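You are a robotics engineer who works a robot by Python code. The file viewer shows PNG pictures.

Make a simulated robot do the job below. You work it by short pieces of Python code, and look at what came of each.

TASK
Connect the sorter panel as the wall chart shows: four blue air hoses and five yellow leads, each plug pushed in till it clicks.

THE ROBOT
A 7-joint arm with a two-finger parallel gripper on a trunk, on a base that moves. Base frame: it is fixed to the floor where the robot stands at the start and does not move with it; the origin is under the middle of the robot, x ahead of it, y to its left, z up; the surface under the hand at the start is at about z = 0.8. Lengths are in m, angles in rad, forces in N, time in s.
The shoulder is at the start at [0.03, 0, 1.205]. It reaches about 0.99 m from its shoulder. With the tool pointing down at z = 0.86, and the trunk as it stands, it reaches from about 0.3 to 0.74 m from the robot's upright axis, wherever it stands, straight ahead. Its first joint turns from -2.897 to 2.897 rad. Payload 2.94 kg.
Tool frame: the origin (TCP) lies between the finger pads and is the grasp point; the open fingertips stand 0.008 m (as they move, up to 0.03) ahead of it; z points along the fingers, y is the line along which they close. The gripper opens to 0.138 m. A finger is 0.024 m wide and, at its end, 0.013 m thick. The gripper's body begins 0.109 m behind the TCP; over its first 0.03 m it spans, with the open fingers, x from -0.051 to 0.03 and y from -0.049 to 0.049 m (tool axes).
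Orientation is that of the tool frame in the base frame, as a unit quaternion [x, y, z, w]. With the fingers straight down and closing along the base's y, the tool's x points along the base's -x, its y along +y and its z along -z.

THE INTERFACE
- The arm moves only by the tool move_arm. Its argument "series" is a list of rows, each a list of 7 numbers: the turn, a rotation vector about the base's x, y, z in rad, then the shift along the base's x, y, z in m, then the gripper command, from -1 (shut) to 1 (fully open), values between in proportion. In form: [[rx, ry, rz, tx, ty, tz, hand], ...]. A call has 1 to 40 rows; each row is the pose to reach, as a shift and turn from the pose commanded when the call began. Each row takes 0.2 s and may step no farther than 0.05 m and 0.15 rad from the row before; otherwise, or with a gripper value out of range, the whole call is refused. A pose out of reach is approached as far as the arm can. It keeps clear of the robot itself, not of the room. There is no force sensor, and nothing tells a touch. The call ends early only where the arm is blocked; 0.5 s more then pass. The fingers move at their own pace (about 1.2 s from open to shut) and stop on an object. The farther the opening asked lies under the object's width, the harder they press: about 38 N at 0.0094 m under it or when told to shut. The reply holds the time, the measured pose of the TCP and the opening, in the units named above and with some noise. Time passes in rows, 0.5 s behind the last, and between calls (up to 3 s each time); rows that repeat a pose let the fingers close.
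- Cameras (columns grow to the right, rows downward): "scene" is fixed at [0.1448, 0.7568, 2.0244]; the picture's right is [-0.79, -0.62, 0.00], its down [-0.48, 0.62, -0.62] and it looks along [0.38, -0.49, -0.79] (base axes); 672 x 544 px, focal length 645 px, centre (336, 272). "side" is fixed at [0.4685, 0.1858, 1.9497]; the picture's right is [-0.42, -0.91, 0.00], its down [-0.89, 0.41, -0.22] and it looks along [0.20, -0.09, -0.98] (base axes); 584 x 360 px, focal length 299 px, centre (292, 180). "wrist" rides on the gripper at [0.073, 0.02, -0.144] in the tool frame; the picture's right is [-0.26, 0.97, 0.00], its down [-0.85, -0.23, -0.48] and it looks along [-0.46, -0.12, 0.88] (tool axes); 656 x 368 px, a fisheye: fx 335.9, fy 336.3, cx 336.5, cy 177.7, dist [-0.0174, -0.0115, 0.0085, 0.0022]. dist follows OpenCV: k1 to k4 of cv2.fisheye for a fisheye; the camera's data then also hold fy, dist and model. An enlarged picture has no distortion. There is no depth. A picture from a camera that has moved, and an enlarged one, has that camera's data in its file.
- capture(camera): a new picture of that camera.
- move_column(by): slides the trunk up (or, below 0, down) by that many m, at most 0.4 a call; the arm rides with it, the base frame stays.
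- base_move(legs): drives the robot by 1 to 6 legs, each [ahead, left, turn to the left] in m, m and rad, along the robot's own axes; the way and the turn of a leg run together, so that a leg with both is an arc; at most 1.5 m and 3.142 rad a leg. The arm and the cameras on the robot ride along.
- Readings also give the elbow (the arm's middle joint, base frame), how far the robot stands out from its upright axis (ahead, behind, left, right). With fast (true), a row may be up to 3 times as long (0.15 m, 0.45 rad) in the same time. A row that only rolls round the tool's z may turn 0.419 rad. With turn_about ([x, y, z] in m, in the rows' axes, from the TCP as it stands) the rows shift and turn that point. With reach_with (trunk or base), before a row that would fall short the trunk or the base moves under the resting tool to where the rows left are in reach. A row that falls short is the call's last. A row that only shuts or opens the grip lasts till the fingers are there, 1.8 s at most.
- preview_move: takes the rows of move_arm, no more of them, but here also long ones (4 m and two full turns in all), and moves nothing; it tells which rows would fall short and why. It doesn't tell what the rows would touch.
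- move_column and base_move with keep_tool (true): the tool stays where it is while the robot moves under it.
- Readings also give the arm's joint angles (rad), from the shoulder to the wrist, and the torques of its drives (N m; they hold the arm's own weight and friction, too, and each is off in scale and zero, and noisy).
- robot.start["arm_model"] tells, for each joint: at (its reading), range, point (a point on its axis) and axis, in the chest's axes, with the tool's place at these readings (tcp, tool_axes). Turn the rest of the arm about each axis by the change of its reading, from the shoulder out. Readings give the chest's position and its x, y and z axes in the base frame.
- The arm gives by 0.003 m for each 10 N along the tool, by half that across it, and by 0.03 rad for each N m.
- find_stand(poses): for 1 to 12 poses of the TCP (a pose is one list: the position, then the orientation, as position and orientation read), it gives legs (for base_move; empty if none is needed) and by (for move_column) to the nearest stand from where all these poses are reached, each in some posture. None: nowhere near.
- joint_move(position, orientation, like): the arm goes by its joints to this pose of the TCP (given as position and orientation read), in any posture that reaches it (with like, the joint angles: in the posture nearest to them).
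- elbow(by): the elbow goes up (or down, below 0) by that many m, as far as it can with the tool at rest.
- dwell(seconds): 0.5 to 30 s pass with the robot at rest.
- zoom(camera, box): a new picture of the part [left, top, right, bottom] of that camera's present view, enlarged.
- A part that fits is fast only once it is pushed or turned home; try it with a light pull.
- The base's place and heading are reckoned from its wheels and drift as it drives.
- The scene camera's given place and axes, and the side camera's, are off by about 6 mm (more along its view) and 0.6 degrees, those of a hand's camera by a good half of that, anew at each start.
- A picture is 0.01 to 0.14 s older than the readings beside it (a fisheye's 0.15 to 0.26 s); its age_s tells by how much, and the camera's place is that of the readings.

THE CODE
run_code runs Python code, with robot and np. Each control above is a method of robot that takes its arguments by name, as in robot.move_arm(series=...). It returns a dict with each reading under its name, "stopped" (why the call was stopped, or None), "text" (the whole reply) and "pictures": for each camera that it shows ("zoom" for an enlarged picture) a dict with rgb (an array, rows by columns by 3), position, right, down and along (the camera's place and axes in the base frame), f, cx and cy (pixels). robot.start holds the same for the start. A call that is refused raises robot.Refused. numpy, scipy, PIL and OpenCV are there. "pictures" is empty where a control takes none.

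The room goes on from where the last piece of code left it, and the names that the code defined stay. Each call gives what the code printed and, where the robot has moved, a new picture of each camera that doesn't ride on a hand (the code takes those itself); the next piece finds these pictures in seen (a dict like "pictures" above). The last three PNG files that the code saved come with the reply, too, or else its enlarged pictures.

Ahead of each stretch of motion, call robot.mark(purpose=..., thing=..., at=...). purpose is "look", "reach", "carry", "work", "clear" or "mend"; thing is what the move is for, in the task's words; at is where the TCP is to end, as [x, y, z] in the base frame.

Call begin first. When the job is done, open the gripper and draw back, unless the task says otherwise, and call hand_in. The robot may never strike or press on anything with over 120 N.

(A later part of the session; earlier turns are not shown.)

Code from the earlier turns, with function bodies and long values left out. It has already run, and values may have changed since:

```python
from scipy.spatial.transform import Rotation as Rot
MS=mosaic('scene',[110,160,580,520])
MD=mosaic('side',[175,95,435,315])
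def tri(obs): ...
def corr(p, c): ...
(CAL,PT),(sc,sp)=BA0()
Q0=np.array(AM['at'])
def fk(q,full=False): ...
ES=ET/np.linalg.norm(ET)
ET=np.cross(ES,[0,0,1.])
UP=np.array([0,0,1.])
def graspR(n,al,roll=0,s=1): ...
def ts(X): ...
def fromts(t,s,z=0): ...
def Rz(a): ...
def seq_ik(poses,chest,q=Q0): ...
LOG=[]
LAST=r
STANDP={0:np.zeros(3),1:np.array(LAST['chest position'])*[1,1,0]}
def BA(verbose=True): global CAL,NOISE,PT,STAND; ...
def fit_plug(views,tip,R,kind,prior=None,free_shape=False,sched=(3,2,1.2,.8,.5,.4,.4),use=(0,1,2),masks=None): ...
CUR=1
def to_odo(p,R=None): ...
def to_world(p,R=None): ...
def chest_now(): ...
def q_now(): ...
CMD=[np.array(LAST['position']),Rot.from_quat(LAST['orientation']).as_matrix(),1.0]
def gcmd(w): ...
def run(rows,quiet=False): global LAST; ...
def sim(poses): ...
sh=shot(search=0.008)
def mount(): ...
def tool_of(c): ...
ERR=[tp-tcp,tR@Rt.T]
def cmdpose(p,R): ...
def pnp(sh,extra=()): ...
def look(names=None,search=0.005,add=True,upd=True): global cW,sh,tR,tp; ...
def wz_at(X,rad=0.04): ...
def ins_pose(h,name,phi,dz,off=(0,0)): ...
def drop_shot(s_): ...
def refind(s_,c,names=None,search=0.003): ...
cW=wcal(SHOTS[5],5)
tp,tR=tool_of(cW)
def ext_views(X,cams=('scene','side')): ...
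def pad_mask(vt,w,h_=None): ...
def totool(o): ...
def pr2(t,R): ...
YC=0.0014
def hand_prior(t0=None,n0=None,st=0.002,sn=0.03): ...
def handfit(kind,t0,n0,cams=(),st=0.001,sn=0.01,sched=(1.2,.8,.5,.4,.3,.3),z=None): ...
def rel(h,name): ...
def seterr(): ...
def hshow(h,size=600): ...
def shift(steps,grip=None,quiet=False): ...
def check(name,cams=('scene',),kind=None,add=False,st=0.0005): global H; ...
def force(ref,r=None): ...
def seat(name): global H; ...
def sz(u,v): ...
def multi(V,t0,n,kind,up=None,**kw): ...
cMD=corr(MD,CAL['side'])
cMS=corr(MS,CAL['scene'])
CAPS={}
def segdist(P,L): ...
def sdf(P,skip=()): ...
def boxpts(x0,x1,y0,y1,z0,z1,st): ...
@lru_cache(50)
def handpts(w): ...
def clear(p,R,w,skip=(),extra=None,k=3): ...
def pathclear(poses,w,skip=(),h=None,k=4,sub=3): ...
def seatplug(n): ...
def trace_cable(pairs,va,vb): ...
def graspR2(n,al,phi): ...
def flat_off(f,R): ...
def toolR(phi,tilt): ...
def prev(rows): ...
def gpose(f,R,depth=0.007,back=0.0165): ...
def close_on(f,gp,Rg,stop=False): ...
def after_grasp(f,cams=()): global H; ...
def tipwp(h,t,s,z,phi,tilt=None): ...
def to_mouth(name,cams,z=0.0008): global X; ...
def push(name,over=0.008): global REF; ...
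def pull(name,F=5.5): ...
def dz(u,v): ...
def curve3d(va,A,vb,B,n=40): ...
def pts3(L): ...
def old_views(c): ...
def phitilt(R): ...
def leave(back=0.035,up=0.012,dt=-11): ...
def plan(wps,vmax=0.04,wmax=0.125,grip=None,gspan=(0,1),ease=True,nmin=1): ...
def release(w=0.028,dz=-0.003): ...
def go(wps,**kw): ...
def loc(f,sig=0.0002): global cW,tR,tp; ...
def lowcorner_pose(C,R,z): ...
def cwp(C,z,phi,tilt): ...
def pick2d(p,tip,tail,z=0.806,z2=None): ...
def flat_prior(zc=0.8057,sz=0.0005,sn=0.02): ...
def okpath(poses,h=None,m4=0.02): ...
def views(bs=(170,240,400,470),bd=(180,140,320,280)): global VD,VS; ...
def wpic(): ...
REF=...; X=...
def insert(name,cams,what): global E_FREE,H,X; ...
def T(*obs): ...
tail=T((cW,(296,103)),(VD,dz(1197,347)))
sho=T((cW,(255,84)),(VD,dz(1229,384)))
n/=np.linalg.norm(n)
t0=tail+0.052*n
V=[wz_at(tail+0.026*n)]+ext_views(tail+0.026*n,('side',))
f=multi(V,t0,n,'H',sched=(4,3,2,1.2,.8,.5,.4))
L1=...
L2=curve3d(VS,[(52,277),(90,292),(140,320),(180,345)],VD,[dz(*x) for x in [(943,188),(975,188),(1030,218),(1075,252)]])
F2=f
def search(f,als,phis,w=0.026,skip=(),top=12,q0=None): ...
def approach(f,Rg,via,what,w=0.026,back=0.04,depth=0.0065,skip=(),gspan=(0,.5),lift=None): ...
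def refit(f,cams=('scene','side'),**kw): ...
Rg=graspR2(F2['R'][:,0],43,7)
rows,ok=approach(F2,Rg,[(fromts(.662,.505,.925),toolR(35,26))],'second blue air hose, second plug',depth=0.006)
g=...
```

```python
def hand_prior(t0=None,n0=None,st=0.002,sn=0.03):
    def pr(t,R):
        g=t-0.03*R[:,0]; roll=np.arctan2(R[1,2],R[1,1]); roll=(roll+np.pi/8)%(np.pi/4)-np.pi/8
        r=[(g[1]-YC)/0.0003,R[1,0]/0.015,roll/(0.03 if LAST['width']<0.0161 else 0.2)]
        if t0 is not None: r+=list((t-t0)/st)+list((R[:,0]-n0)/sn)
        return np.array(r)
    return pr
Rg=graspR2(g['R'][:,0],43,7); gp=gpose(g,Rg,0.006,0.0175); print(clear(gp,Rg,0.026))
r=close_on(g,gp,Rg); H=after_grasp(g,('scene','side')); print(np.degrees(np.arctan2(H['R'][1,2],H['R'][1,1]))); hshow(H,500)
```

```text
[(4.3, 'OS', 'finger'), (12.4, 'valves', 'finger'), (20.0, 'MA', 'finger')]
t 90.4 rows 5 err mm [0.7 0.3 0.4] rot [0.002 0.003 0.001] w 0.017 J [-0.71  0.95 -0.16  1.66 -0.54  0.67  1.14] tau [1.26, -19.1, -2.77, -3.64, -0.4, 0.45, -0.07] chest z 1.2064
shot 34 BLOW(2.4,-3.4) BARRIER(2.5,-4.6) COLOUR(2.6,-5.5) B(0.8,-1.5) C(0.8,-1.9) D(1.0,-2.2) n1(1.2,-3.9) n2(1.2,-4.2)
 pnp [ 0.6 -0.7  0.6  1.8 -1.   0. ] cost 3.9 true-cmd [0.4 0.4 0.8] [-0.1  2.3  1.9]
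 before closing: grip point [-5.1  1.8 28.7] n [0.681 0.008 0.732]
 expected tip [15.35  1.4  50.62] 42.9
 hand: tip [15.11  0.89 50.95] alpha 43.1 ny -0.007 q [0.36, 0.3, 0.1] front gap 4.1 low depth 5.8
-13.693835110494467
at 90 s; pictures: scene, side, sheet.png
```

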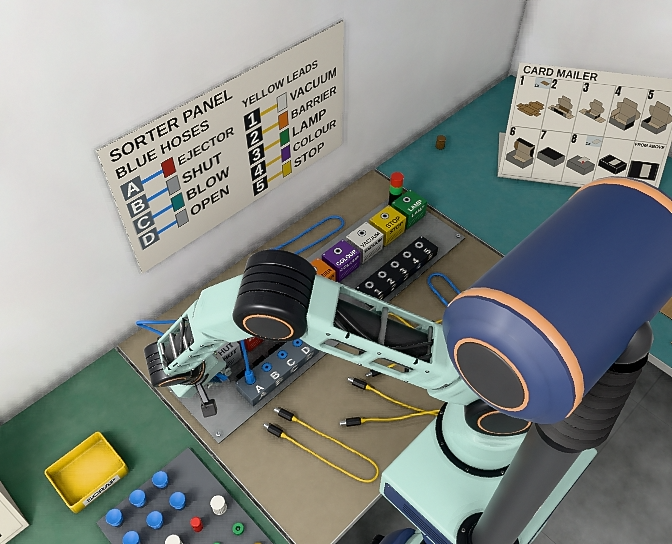

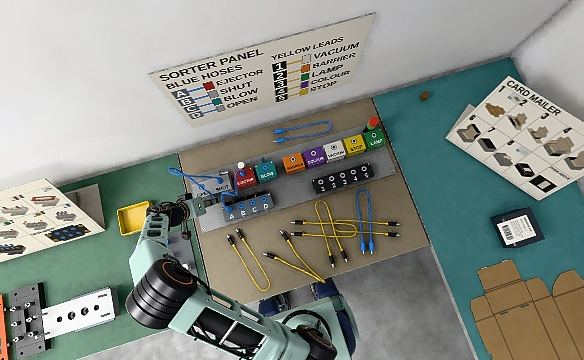

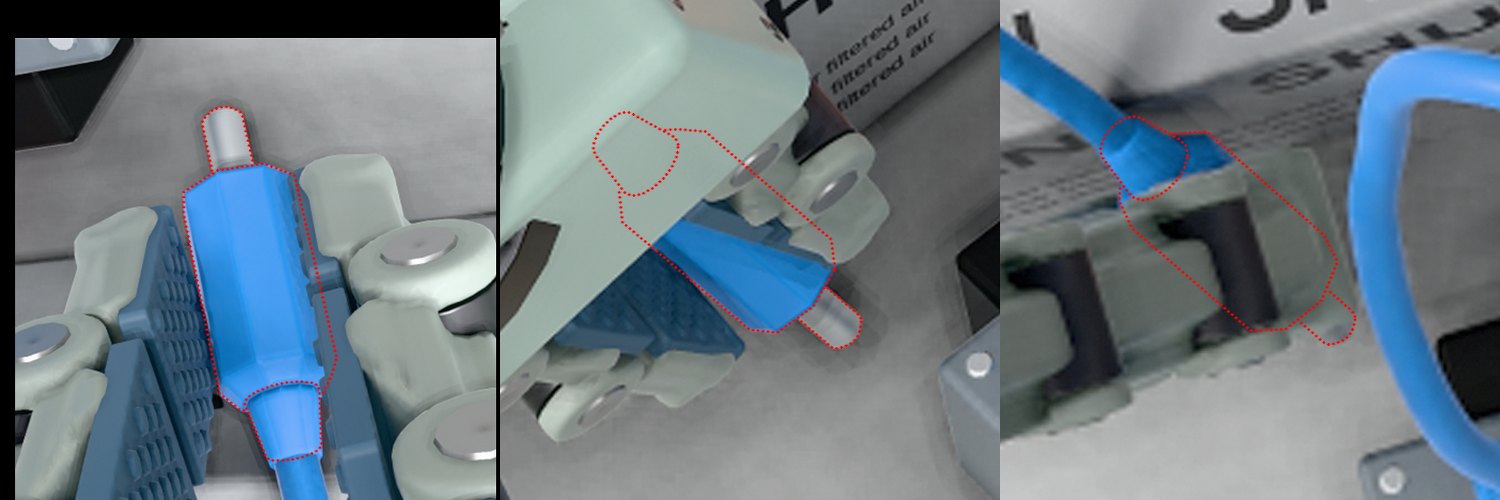

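```python
PHI=-50; p2,R2=ins_pose(H,'B',PHI,0.008); pc,Rc=to_world(CMD[0],CMD[1]); ph,ti,_=phitilt(Rc); print(ph,ti)
wps=[(pc+0.035*UP-0.012*ET+0.008*ES,Rc),tipwp(H,.60,.485,.865,0,14),tipwp(H,.578,.43,.865,-22,16),tipwp(H,.605,.38,.86,-45,30),cmdpose(p2,R2)]
rows,poses=plan(wps,vmax=0.035); pathclear(poses,0.017,h=H,skip=('table','c2'),k=6)
robot.mark(purpose='carry',thing='blue air hose plug to socket B',at=list(map(float,to_odo(p2))))
def hover(name,cams=('scene','side')):
    global H,REF,X
    REF=LAST; look(search=0.007); wpic()
    n0=H['R'][:,0]; H=handfit(H['kind'],H['tip'],n0,cams=cams,sched=(2,1.2,.8,.5,.4,.3)); X=rel(H,name); hshow(H,500)
if okpath(poses,H): r=run(rows); hover('B'); views((170,240,330,410),(180,135,300,235))
```

```text
6.618410686633429 16.18413588175066
 clear [(2.2, 'OS', 'plug', 0), (7.4, 'MA', 'plug', 15), (12.6, 'valves', 'plug', 0), (13.9, 'plate', 'plug', 0), (21.9, 'PA', 'finger', 2), (23.2, 'c1', 'knuckle', 3)]
 rows 16 end J [-0.01  0.8  -0.23  2.35 -1.09 -0.9   0.12] margin [2.14 1.15 2.33 0.13 1.78 1.11 1.86] err 0.0 max step 0.17
 tip [(674, 460, 828), (643, 472, 854), (605, 480, 863), (587, 452, 865), (584, 420, 864), (598, 394, 861), (621, 382, 851), (638, 384, 842)]
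t 94.0 rows 16 err mm [0.7 0.3 0.9] rot [-0.001 -0.002 -0.002] w 0.017 J [ 0.    0.79 -0.21  2.35 -1.08 -0.88  0.12] tau [1.17, -13.83, -1.66, -0.36, 0.15, -1.18, 0.04] chest z 1.206
shot 35 BLOW(2.0,1.0) B(2.1,1.7) C(1.7,1.2) D(1.4,1.0)
 pnp [ 0.4 -0.2 -1.1  4.  -2.  -1.4] cost 11.0 true-cmd [0.9 0.1 0.4] [-3.7  0.5 -3.7]
 hand: tip [15.13  0.82 51.45] alpha 43.4 ny -0.011 q [0.28, 0.12, 0.13] front gap 4.4 low depth 5.3
 tip-socket t,s [ 1.02 -0.28] z 7.1 axis [ 0.002 -0.009]
at 94 s; pictures: scene, side, w.png, sheet.png, views.png
```

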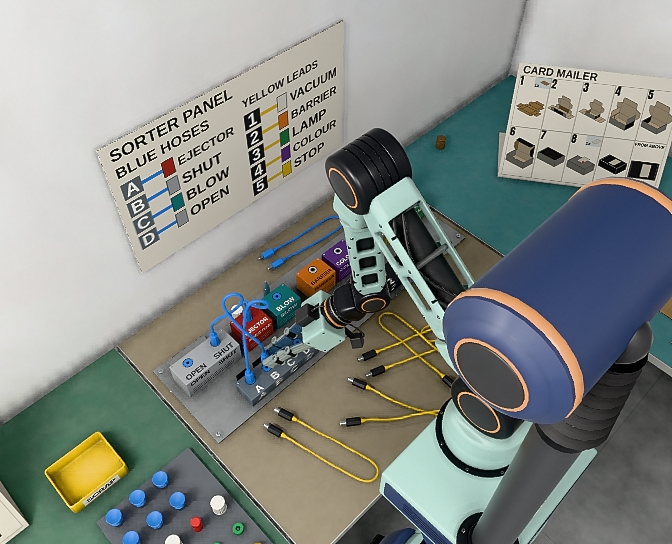

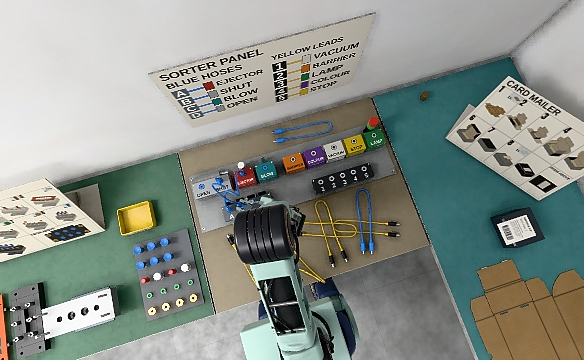

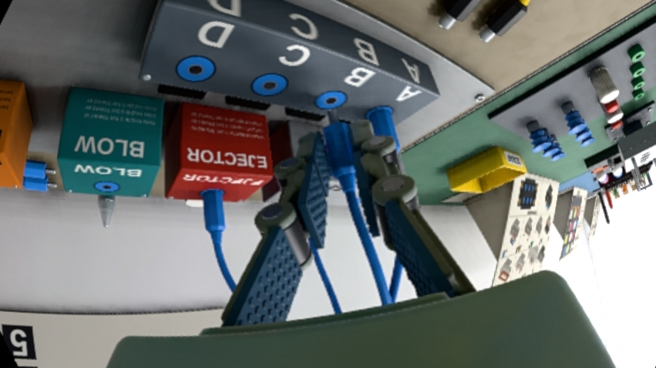

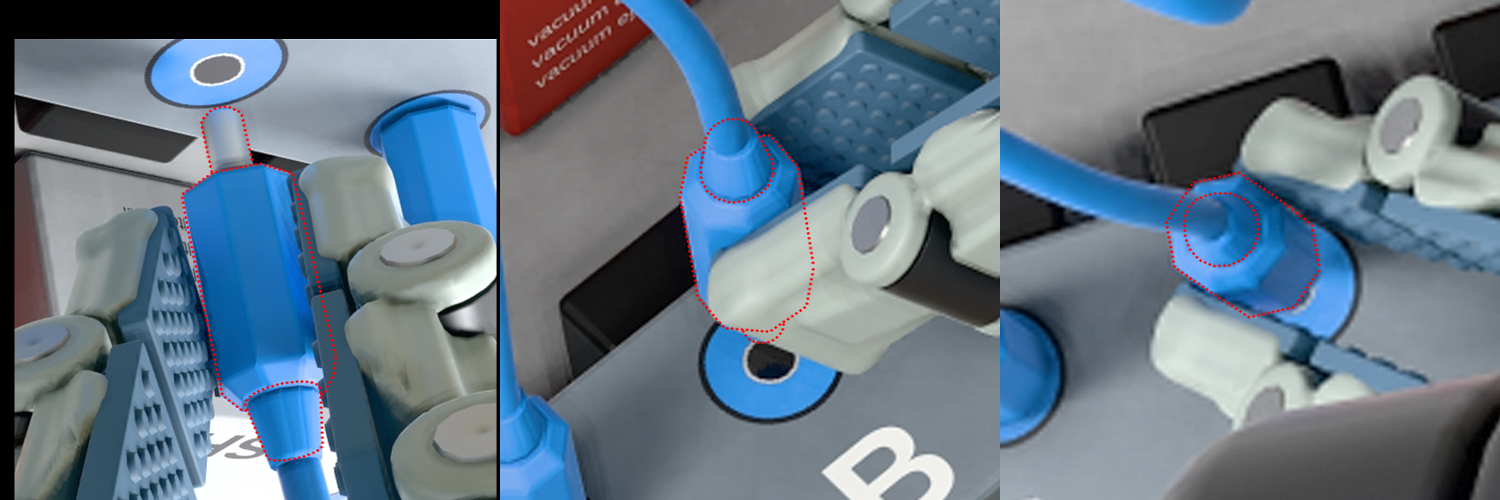

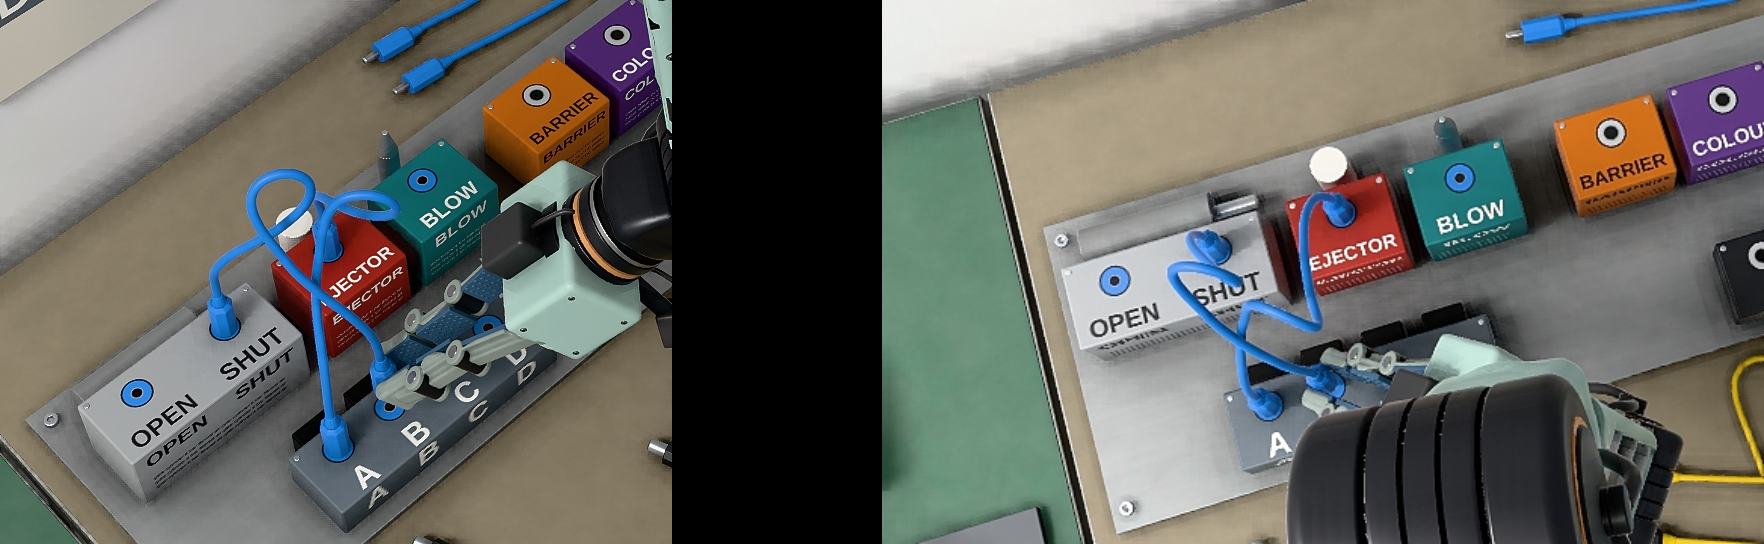

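```python
done=insert('B',('scene','side'),'hose'); views((170,240,330,410),(180,135,300,235))
```

```text
t 94.7 rows 2 err mm [-0.9 -0.   0.6] rot [ 0.002 -0.001 -0.003] w 0.017 J [ 0.01  0.82 -0.21  2.35 -1.07 -0.89  0.1 ] tau [1.01, -14.74, -2.01, -0.58, 0.17, -1.05, 0.0] chest z 1.206
shot 36 B(-3.3,-3.8) C(-3.4,-2.9) D(-3.5,-2.0)
 pnp [ 0.8  2.3  0.4 -0.3  1.  -1.3] cost 6.0 true-cmd [1.3 0.1 0.3] [-0.4 -1.6 -3.5]
 hand: tip [15.31  0.89 50.68] alpha 43.3 ny -0.011 q [0.33, 0.11, 0.1] front gap 3.9 low depth 6.0
 tip-socket t,s [-0.02 -0.19] z 1.33 axis [ 0.004 -0.005]
t 96.0 rows 6 err mm [ 0.9  0.9 10.2] rot [ 0.012 -0.016 -0.001] w 0.017 J [ 0.02  0.88 -0.2   2.33 -1.04 -0.94  0.05] tau [0.59, -6.99, -1.64, 0.47, 0.07, 2.33, -0.12] chest z 1.2064
 force on hand t,s,z [-3.1 -3.3 20.4]
shot 37 BLOW(-1.8,0.1) C(-1.0,0.1) D(-1.3,0.0)
 pnp [-0.6  0.5  0.6  0.8 -0.6 -1. ] cost 3.2 true-cmd [1.3 0.2 7.9] [ 10.  -16.   -2.2]
 tip-socket t,s [0.54 0.64] z -13.19 axis [0.017 0.007]
t 96.7 rows 2 err mm [ 0.8  1.3 -1.7] rot [-0.002  0.004 -0.004] w 0.017 J [ 0.01  0.85 -0.2   2.33 -1.04 -0.9   0.08] tau [0.3, -17.4, -0.57, -1.2, 0.22, -2.41, -0.02] chest z 1.2043
 force on hand t,s,z [-0.6 -1.7 -4.9]
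shot 38 BLOW(-0.6,0.3) C(0.0,0.4) D(0.4,0.4)
 pnp [-0.3 -0.6 -0.2 -2.1  0.3 -1.6] cost 8.0 true-cmd [ 1.7  0.6 -3.4] [-3.6  1.4 -4.4]
 tip-socket t,s [0.19 0.37] z -13.67 axis [ 0.002 -0.009]
SEATED
at 97 s; pictures: scene, side, sheet.png, views.png
```

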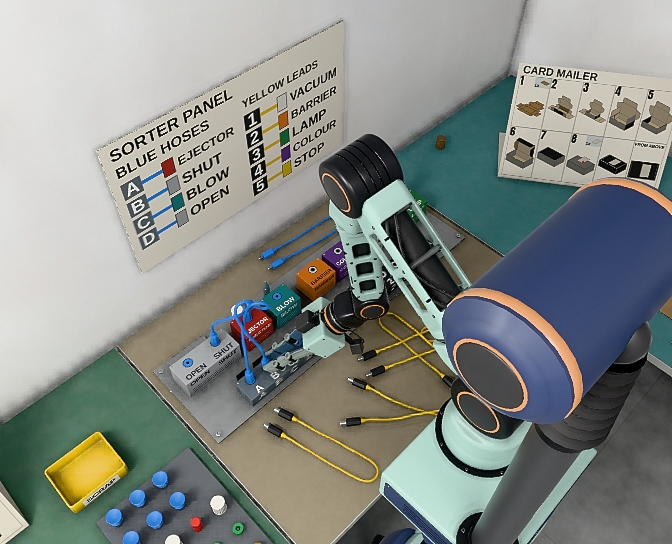

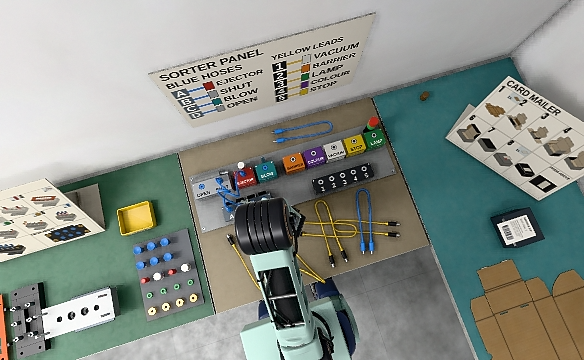

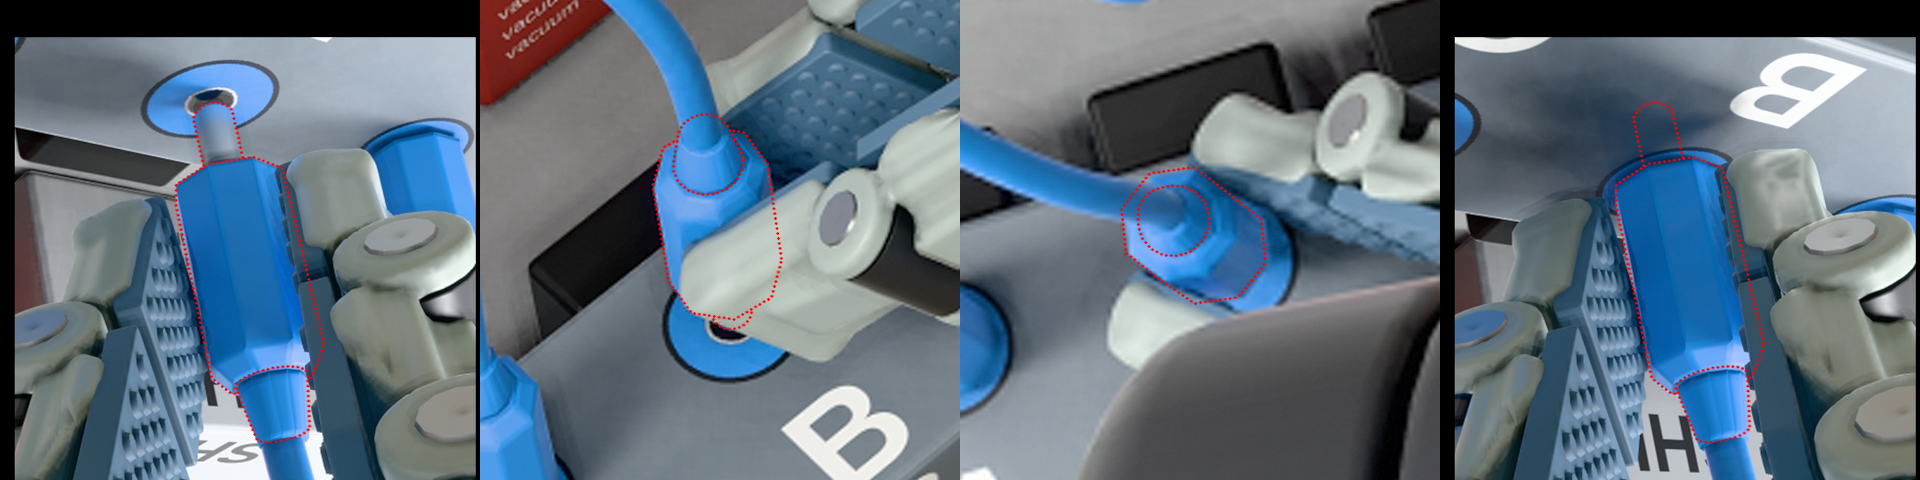

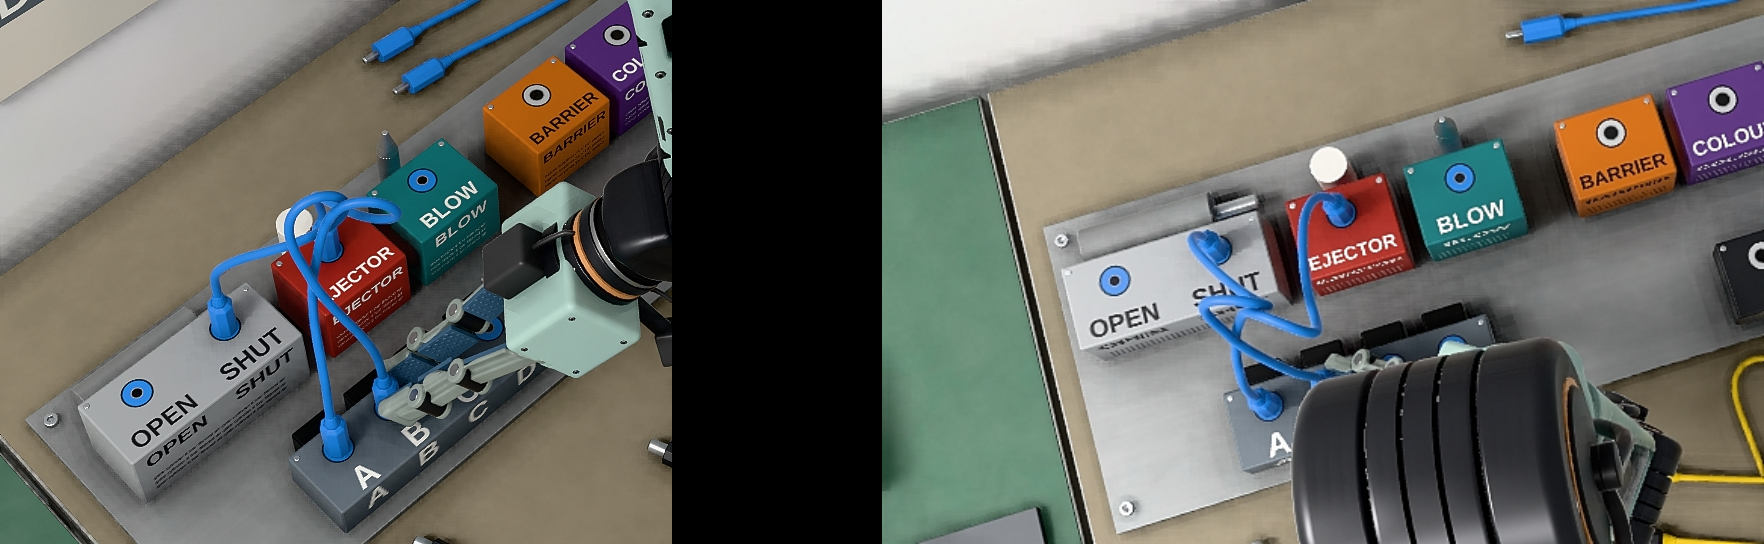

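```python
seatplug('B')
CAPS['c2']=(np.array([fromts(*x) for x in [(.75,.431,.90),(.745,.43,.95),(.70,.41,1.0),(.66,.40,1.04),(.655,.425,1.06),(.645,.44,1.02),(.635,.42,.95),(.638,.39,.90),(.64,.384,.875)]]),0.012)
release(0.028)
w1=leave(0.035,0.012,-8); wps=[w1,(fromts(.60,.30,.96),toolR(-15,8))]
rows,poses=plan(wps); pathclear(poses,0.028)
if okpath(poses):
    r=run(rows)
    robot.mark(purpose='reach',thing='blue air hose behind the boxes (right)',at=list(map(float,CMD[0]-0.185*ES)))
    b0=np.array(LAST['chest position']); A0=np.array(LAST['chest axes']).T
    r=robot.base_move(legs=[[-0.003,-0.185,0.0]]); print(r['text']); LAST=r; LOG.append({a:b for a,b in r.items() if a!='pictures'})
```

```text
clear [(4.3, 'PB', 'finger', 0), (5.6, 'c2', 'finger', 0), (5.9, 'MA', 'finger', 0), (13.2, 'valves', 'finger', 0)]
 rows 10 end J [-0.56  0.49 -0.63  2.25 -2.38 -0.47  2.21] margin [2.31 1.24 1.93 0.17 0.49 1.16 0.8 ] err 0.0 max step 0.52
t 99.7 rows 10 err mm [1.1 0.6 2.4] rot [ 0.002 -0.007 -0.005] w 0.0286 J [-0.59  0.49 -0.68  2.25 -2.34 -0.48  2.18] tau [0.84, -11.25, -3.32, -3.0, 0.09, 0.32, -0.02] chest z 1.2058
t: 102.0
position: [0.61, 0.0391, 0.9616]
orientation: [-0.063, 0.995, 0.004, 0.073]
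width: 0.0286
joint angles: [-0.592, 0.492, -0.675, 2.25, -2.339, -0.478, 2.176]
joint torques: [0.97, -11.34, -3.42, -3.39, 0.02, 0.33, 0.06]
elbow: [0.3865, 0.1481, 1.5071]
trunk travel left (down, up): [-0.426, 0.028]
robot x, y, heading: [0.177, 0.08, -0.117]
stands out: [0.471, 0.283, 0.283, 0.283]
chest position: [0.1772, 0.0812, 1.2054]
chest axes: [[0.9931, -0.1169, 0.0001], [0.1169, 0.9931, -0.0003], [0.0, 0.0003, 1.0]]
at 102 s; pictures: scene, side
```

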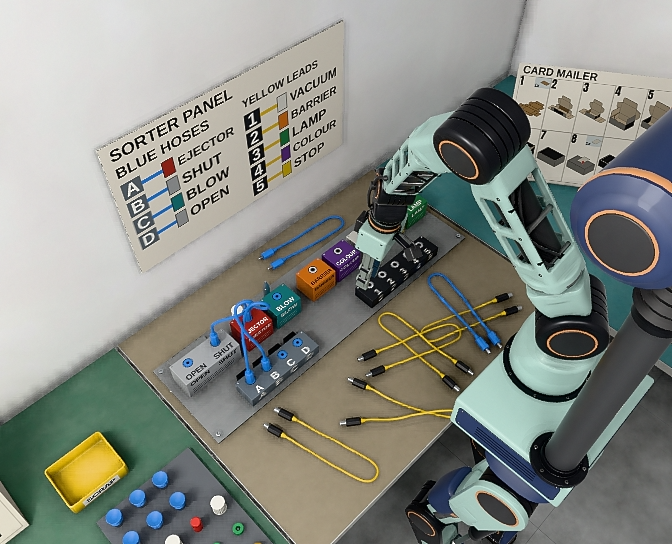

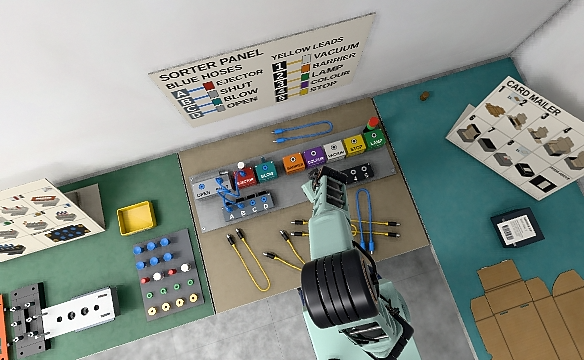

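```python
def rebase(b0,A0):
    global CUR
    b1=np.array(LAST['chest position']); A1=np.array(LAST['chest axes']).T; a=np.arctan2(A1[1,0],A1[0,0])-np.arctan2(A0[1,0],A0[0,0]); Q=Rz(a); d=(b1-b0)*[1,1,0]
    CMD[0]=b0+Q@(CMD[0]-b0)+d; CMD[1]=Q@CMD[1]
    w=to_world(b1); new=max(STANDP)+1; STANDP[new]=b1*[1,1,0]; STAND[new]=np.r_[(w-b1)[:2],STAND[CUR][2]]; CUR=new
    print('cmd-read',(CMD[0]-np.array(LAST['position']))*1000)
rebase(b0,A0); look(search=0.012)
def BAq():
    global cMD,cMS,cW,tp,tR
    BA(False); cMD=corr(MD,CAL['side']); cMS=corr(MS,CAL['scene']); print('wrist',CAL['wrist'],'stand',STAND[CUR],'A',PT['A'])
    cW=pnp(sh)[0]; tp,tR=tool_of(cW); seterr(); print('ERR',ERR[0]*1000,Rot.from_matrix(ERR[1]).as_rotvec()*1000)
oldA=PT['A'].copy(); oldm=mount(); BAq(); print('shift',(PT['A']-oldA)*1000,(mount()['position']-oldm['position'])*1000); wpic()
```

```text
cmd-read [ 0.4634  0.2927 -1.6   ]
shot 39 OPEN(-0.1,1.9) BLOW(0.7,1.9) BARRIER(1.0,1.7) VACUUM(1.5,0.9) STOP(1.9,0.3) LAMP(2.0,-0.4) C(0.1,1.7) D(0.2,1.7) n1(0.7,1.2) n2(0.7,1.0) n3(1.0,0.9) n4(0.9,0.5) n5(1.0,0.3)
 pnp [-1.8 -0.3  0.6  1.1  0.9  2.1] cost 9.9 true-cmd [ 0.3 -1.1  1.1] [ 1.2 -4.9 -3.2]
wrist [-0.0011  0.0021 -0.0056 -0.0001 -0.0013  0.0022] stand [-0.0001 -0.001   0.0025] A [0.6893 0.3427 0.8349]
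ERR [0.4727 0.8343 1.0511] [ 1.5546 -5.5341 -2.1137]
shift [ 0.0023 -0.0927  0.2808] [-0.4914 -0.3013 -0.2711]
at 102 s; pictures: w.png
```

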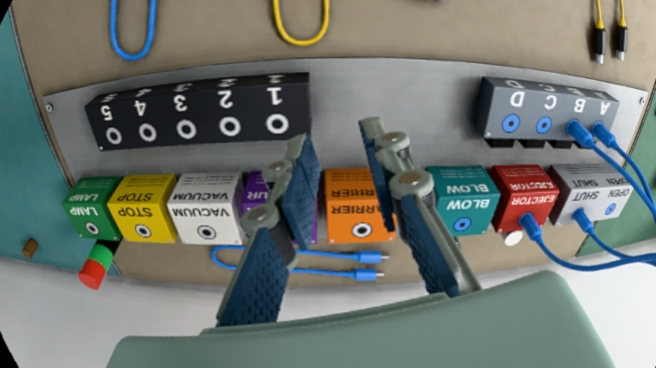

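```python
YC=0.0011; ZT=0.7983; handpts.cache_clear()
def flat_prior(zc=0.806,sz=0.0005,sn=0.02): return lambda t,R:np.r_[((t-0.025*R[:,0])[2]-zc)/sz,R[2,0]/sn]
n0=Rz(-0.12)@ES; c=PT['H2b']-0.026*n0; V=[wz_at(c)]+ext_views(c); F4=multi(V,PT['H2b']+[.001,0,-.001],n0,'H',prior=flat_prior(),sched=(4,3,2,1.2,.8,.5,.4)); hshow(F4,400)
for al,yw in ((45,5),(45,9),(45,12),(48,8)):
    Rg=graspR(Rz(np.radians(-yw))@(F4['R'][:,0]*[1,1,0]),np.radians(al)); gp=gpose(F4,Rg,0.006,0.0172)
    print(al,yw,np.round(phitilt(Rg)[:2]),seq_ik([(gp,Rg)],chest_now(),Q0),clear(gp,Rg,0.027))
Rg=graspR(Rz(np.radians(-9))@(F4['R'][:,0]*[1,1,0]),np.radians(45)); gp=gpose(F4,Rg,0.006,0.0172)
for via in ([],[(fromts(.70,.12,.96),toolR(10,30))],[(fromts(.72,.12,.96),toolR(20,38)),(fromts(.82,.13,.94),toolR(60,0))]):
    rows,poses=plan(via+[(gp+0.075*UP,Rg)]); okpath(poses+[(gp,Rg)]); pathclear(poses,0.027)
```

```text
plug tip t,s [0.8582 0.1951] z 0.8067 n t,s [0.098 0.995] nz 0.001 q [0.59, 0.57, 0.52]
45 5 [101. -45.] [(array([0.2476, 1.3808, 0.0139, 0.9517, 0.9107, 1.0803, 0.9616]), np.float64(2.7332582473129295e-07))] [(2.8, 'table', 'finger'), (9.2, 'plate', 'finger'), (34.3, 'COLOUR', 'body')]
45 9 [105. -45.] [(array([0.2527, 1.3387, 0.0226, 1.0499, 0.9611, 1.0035, 0.9449]), np.float64(1.4201061974439307e-05))] [(2.8, 'table', 'finger'), (9.3, 'plate', 'finger'), (30.0, 'VACUUM', 'box')]
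45 12 [108. -45.] [(array([0.2533, 1.3105, 0.0243, 1.1169, 1.0081, 0.9509, 0.929 ]), np.float64(6.979051047792768e-07))] [(2.8, 'table', 'finger'), (9.4, 'plate', 'finger'), (23.9, 'COLOUR', 'box')]
48 8 [104. -42.] [(array([0.2275, 1.3245, 0.0078, 1.0437, 0.9152, 0.9916, 0.987 ]), np.float64(1.5215344448812606e-05))] [(2.8, 'table', 'finger'), (9.3, 'plate', 'finger'), (35.9, 'BARRIER', 'link')]
 rows 22 end J [-0.06  1.43 -0.62  1.05 -1.56 -1.32  3.  ] margin [2.28 0.63 1.46 0.35 0.53 0.39 0.  ] err 0.3035 max step 0.2
 clear [(23.9, 'BARRIER', 'finger', 14), (40.6, 'COLOUR', 'finger', 10), (55.4, 'wall', 'cam', 20), (64.3, 'BL', 'finger', 16)]
 rows 25 end J [ 0.63  1.51  0.83  1.05 -0.09  0.82  1.43] margin [2.19 0.55 1.71 0.31 0.57 1.16 0.82] err 0.0 max step 0.56
 clear [(31.2, 'BARRIER', 'finger', 15), (40.3, 'COLOUR', 'finger', 14), (55.4, 'wall', 'cam', 23), (69.4, 'BL', 'finger', 18)]
 rows 27 end J [0.61 1.49 0.77 1.05 0.01 0.82 1.38] margin [2.22 0.57 1.78 0.29 0.56 0.98 0.54] err 0.0 max step 0.44
 clear [(51.0, 'wall', 'wrist', 18), (52.8, 'BARRIER', 'finger', 13), (55.1, 'COLOUR', 'finger', 12), (72.4, 'plate', 'finger', 25)]
at 102 s; pictures: sheet.png
```

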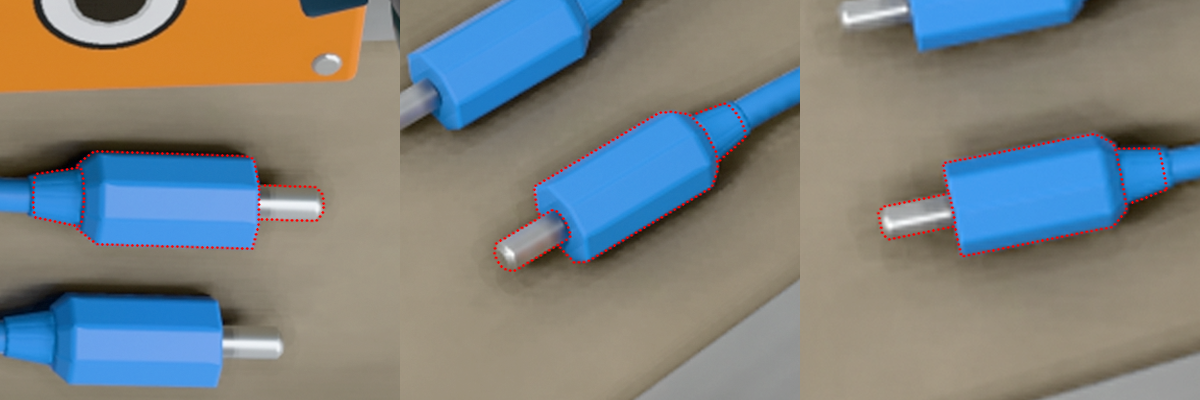

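```python
Rg=graspR(Rz(np.radians(-2))@(F4['R'][:,0]*[1,1,0]),np.radians(44)); gp=gpose(F4,Rg,0.006,0.0172); pre=gp+0.075*UP
def jpath(q1,n=25):
    ch=chest_now(); out=[]
    for a in np.linspace(0,1,n+1)[1:]:
        p,R=fk(q_now()+(q1-q_now())*a); out.append((ch[1]@p+ch[0],ch[1]@R))
    return out
q1=seq_ik([(pre,Rg)],chest_now(),Q0)[0][0]; print(q1.round(2)); ps=jpath(q1); pathclear(ps,0.028); pts3([p for p,R in ps[::2]]); print([np.round(phitilt(R)[:2]).astype(int).tolist() for p,R in ps[::2]])
rows,poses=plan([(fromts(.72,.12,.96),toolR(20,38)),(pre,Rg)],grip=gcmd(0.027)); okpath(poses+[(gp,Rg)]); pathclear(poses,0.027); print(sim(poses)[:,4:7].round(1).tolist()); prev(rows)
```

```text
[0.25 1.25 0.   0.99 0.88 1.18 1.  ]
 clear [(-10.7, 'COLOUR', 'knuckle', 19), (-10.4, 'VACUUM', 'knuckle', 19), (11.7, 'plate', 'finger', 20), (12.3, 'BARRIER', 'knuckle', 22)]
[(643, 115, 965), (719, 97, 974), (778, 67, 983), (818, 30, 988), (838, -6, 984), (840, -37, 969), (830, -54, 943), (814, -52, 911), (799, -31, 879), (792, 9, 856), (798, 59, 849), (819, 110, 865), (852, 148, 906)]
[[-11, 14], [-2, 24], [8, 32], [19, 38], [31, 40], [43, 39], [55, 35], [66, 27], [76, 17], [84, 4], [90, -11], [94, -28], [98, -46]]
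 rows 26 end J [ 0.58  1.58  0.87  0.86 -0.14  1.02  1.36] margin [2.24 0.48 1.67 0.29 0.56 0.98 0.53] err 0.0 max step 0.42
 clear [(35.4, 'BARRIER', 'finger', 16), (41.3, 'COLOUR', 'finger', 15), (47.0, 'wall', 'cam', 24), (72.3, 'plate', 'finger', 22)]
[[-2.3, -0.4, 2.2], [-2.2, -0.4, 2.2], [-2.1, -0.2, 2.2], [-1.9, -0.1, 2.1], [-2.0, 0.2, 2.2], [-2.1, 0.3, 2.4], [-2.1, 0.4, 2.5], [-2.0, 0.4, 2.5], [-1.7, 0.3, 2.3], [-1.3, 0.2, 1.9], [-1.0, 0.3, 1.7], [-0.9, 0.4, 1.5], [-0.8, 0.5, 1.5], [-0.7, 0.5, 1.4], [-0.6, 0.6, 1.4], [-0.5, 0.7, 1.4], [-0.5, 0.7, 1.3], [-0.4, 0.8, 1.3], [-0.3, 0.8, 1.4], [-0.3, 0.9, 1.4], [-0.2, 0.9, 1.4], [-0.2, 1.0, 1.4], [-0.1, 1.0, 1.4], [-0.1, 1.0, 1.4], [-0.1, 1.0, 1.4]]
 preview: every row is in reach
at 102 s; pictures: scene, side
```

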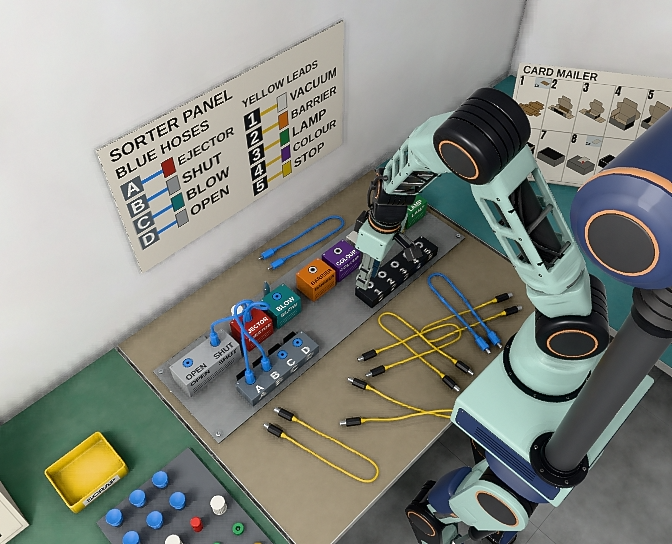

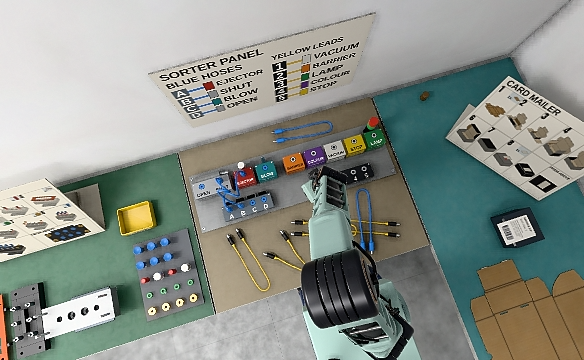

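```python
robot.mark(purpose='reach',thing='third blue air hose, first plug',at=list(map(float,to_odo(gp))))
r=run(rows); print(r['elbow']); look(); g=refit(F4,prior=flat_prior()); hshow(g,400); wpic()
```

```text
t 107.2 rows 25 err mm [-0.4 -0.7  2.2] rot [-0.006  0.002 -0.001] w 0.0275 J [ 0.63  1.43  0.9   0.99 -0.13  1.02  1.45] tau [1.22, -20.64, 6.28, -2.32, 1.12, 0.16, 0.01] chest z 1.206
[0.4881, -0.144, 1.2376]
shot 40 BLOW(0.3,0.1) BARRIER(0.2,-1.0) C(-0.9,2.5) D(-0.7,1.6)
 pnp [-1.8 -2.5  1.3 -6.8  3.3 -5.4] cost 28.0 true-cmd [-1.1  3.7  0.9] [-11.9  -0.5   6.5]
 moved [-0.  -0.1 -0. ] n [-0.005  0.001  0.01 ] [0.44, 0.59, 0.37]
at 107 s; pictures: scene, side, sheet.png, w.png
```

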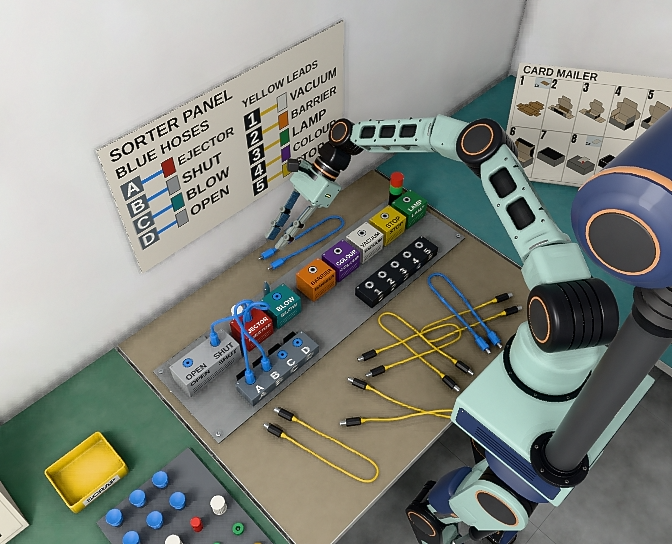

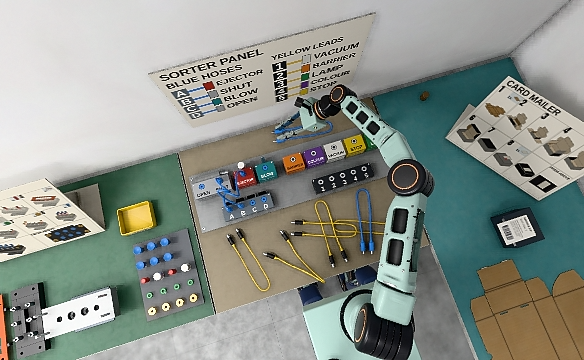

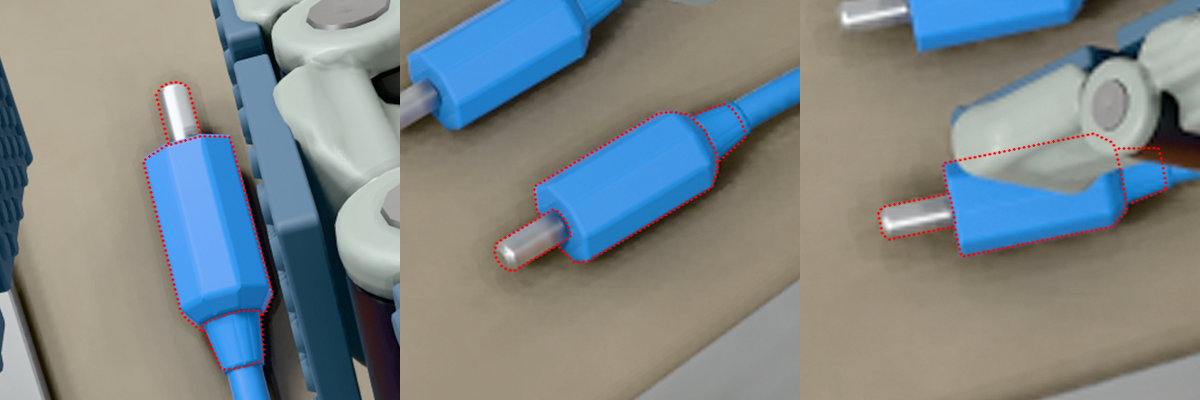

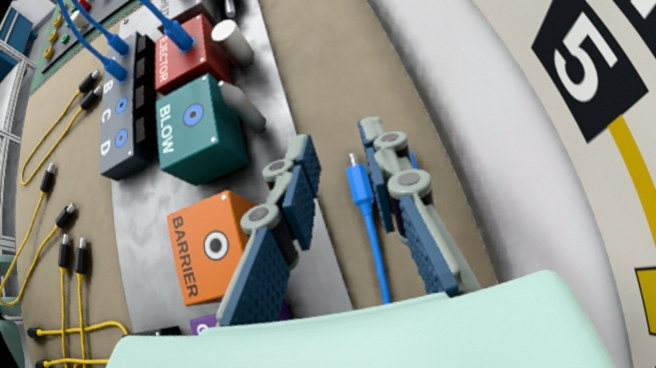

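```python
gp=gpose(g,Rg,0.006,0.0172); REF=LAST; r=close_on(g,gp,Rg); force(REF); H=after_grasp(g,('scene','side')); hshow(H,400)
```

```text
t 109.2 rows 7 err mm [-1.9  0.8  3.3] rot [-0.006  0.001  0.   ] w 0.0159 J [ 0.58  1.59  0.87  0.84 -0.12  1.02  1.35] tau [1.08, -21.95, 6.6, -2.36, 1.14, 0.36, -0.07] chest z 1.206
 force on hand t,s,z [ 0.6  0.5 -1.4]
shot 41 BLOW(0.6,-1.1) C(0.8,-0.8) D(0.7,-0.8)
 pnp [-0.4 -0.8 -0.2  0.1  0.3 -1.9] cost 1.9 true-cmd [-0.7  3.3  1.2] [-2.8 -1.3  0.6]
 before closing: grip point [-5.2  0.4 29.6] n [ 0.695 -0.046  0.718]
 expected tip [15.65  1.1  51.1 ] 44.1
 hand: tip [15.53 -0.19 51.6 ] alpha 43.1 ny -0.029 q [0.33, 0.31, 0.26] front gap 4.8 low depth 5.7
at 109 s; pictures: scene, side, sheet.png
```

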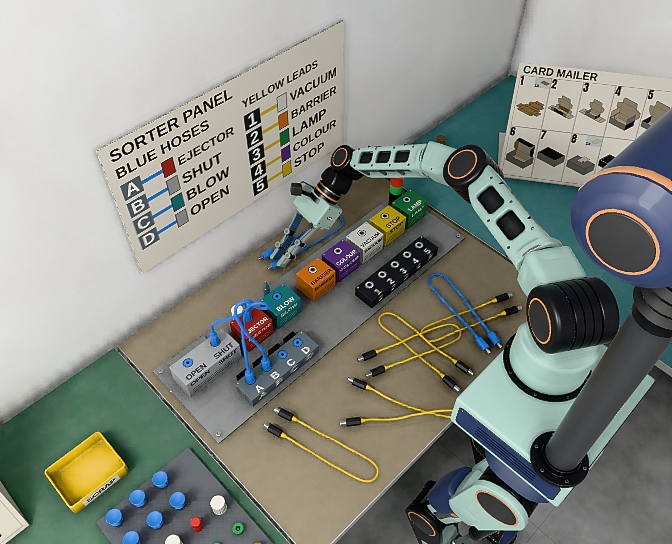

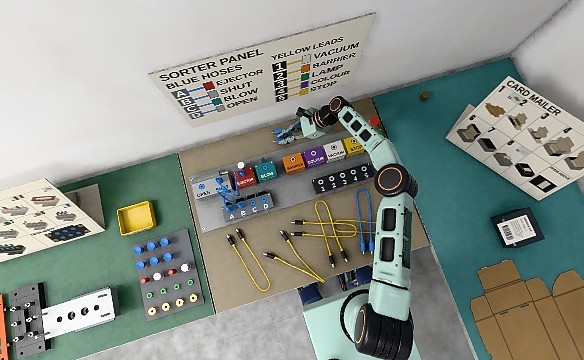

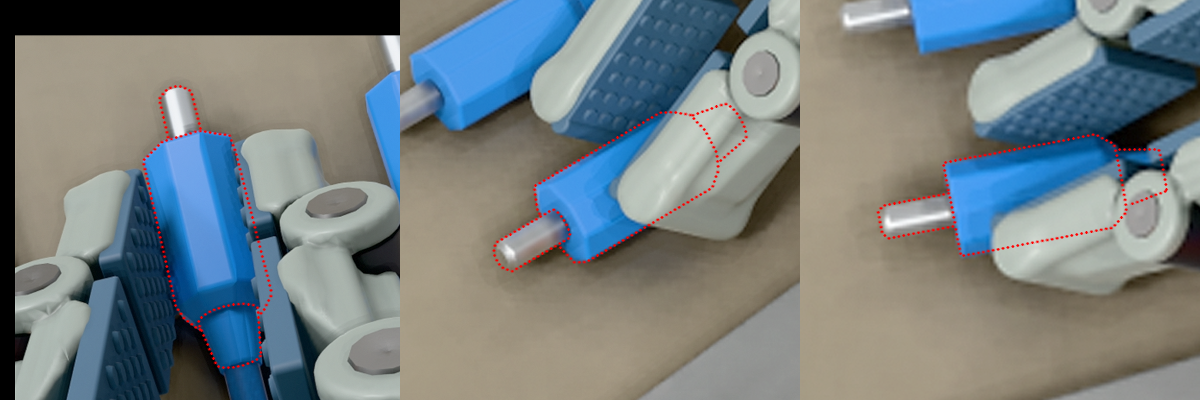

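```python
PHI=-65; pc,Rc=to_world(CMD[0],CMD[1]); ph,ti,_=phitilt(Rc)
wps=[tipwp(H,.853,.192,.86,ph,ti+6),tipwp(H,.82,.18,.95,80,-5),tipwp(H,.765,.175,.975,20,28),tipwp(H,.725,.19,.96,PHI)]
rows,poses=plan(wps); pathclear(poses,0.016,h=H,skip=('table',),k=5)
robot.mark(purpose='carry',thing='third blue air hose to the BLOW socket',at=list(map(float,to_odo(ins_pose(H,'BLOW',PHI,0.008)[0]))))
if okpath(poses+[ins_pose(H,'BLOW',PHI,0.05),ins_pose(H,'BLOW',PHI,0.0)]): r=run(rows); look(); wpic(); views((200,150,400,390),(200,100,340,240))
```

```text
clear [(16.3, 'plate', 'finger', 0), (39.9, 'COLOUR', 'body', 0), (45.8, 'wall', 'cam', 0), (46.3, 'BARRIER', 'link', 0), (47.1, 'VACUUM', 'box', 0)]
 rows 33 end J [ 0.96  1.46  1.22  1.87 -1.23  0.48 -0.43] margin [1.67 0.53 1.12 0.42 1.45 0.88 1.32] err 0.0 max step 0.3
t 115.7 rows 31 err mm [ 0.  -0.2  2.7] rot [ 0.01  -0.003 -0.001] w 0.0159 J [ 1.2   1.38  1.44  1.96 -1.03  0.7  -0.56] tau [1.32, -14.12, 8.91, 0.02, 0.38, -1.02, 0.07] chest z 1.2058
shot 42 OPEN(1.5,-1.8) BLOW(1.5,-1.3) C(1.4,-1.4)
 pnp [ 1.5 -0.6  0.4 -0.5  1.2  0.7] cost 3.2 true-cmd [0.8 1.9 1. ] [10.  -4.9 -3.1]
at 116 s; pictures: scene, side, w.png, views.png
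```

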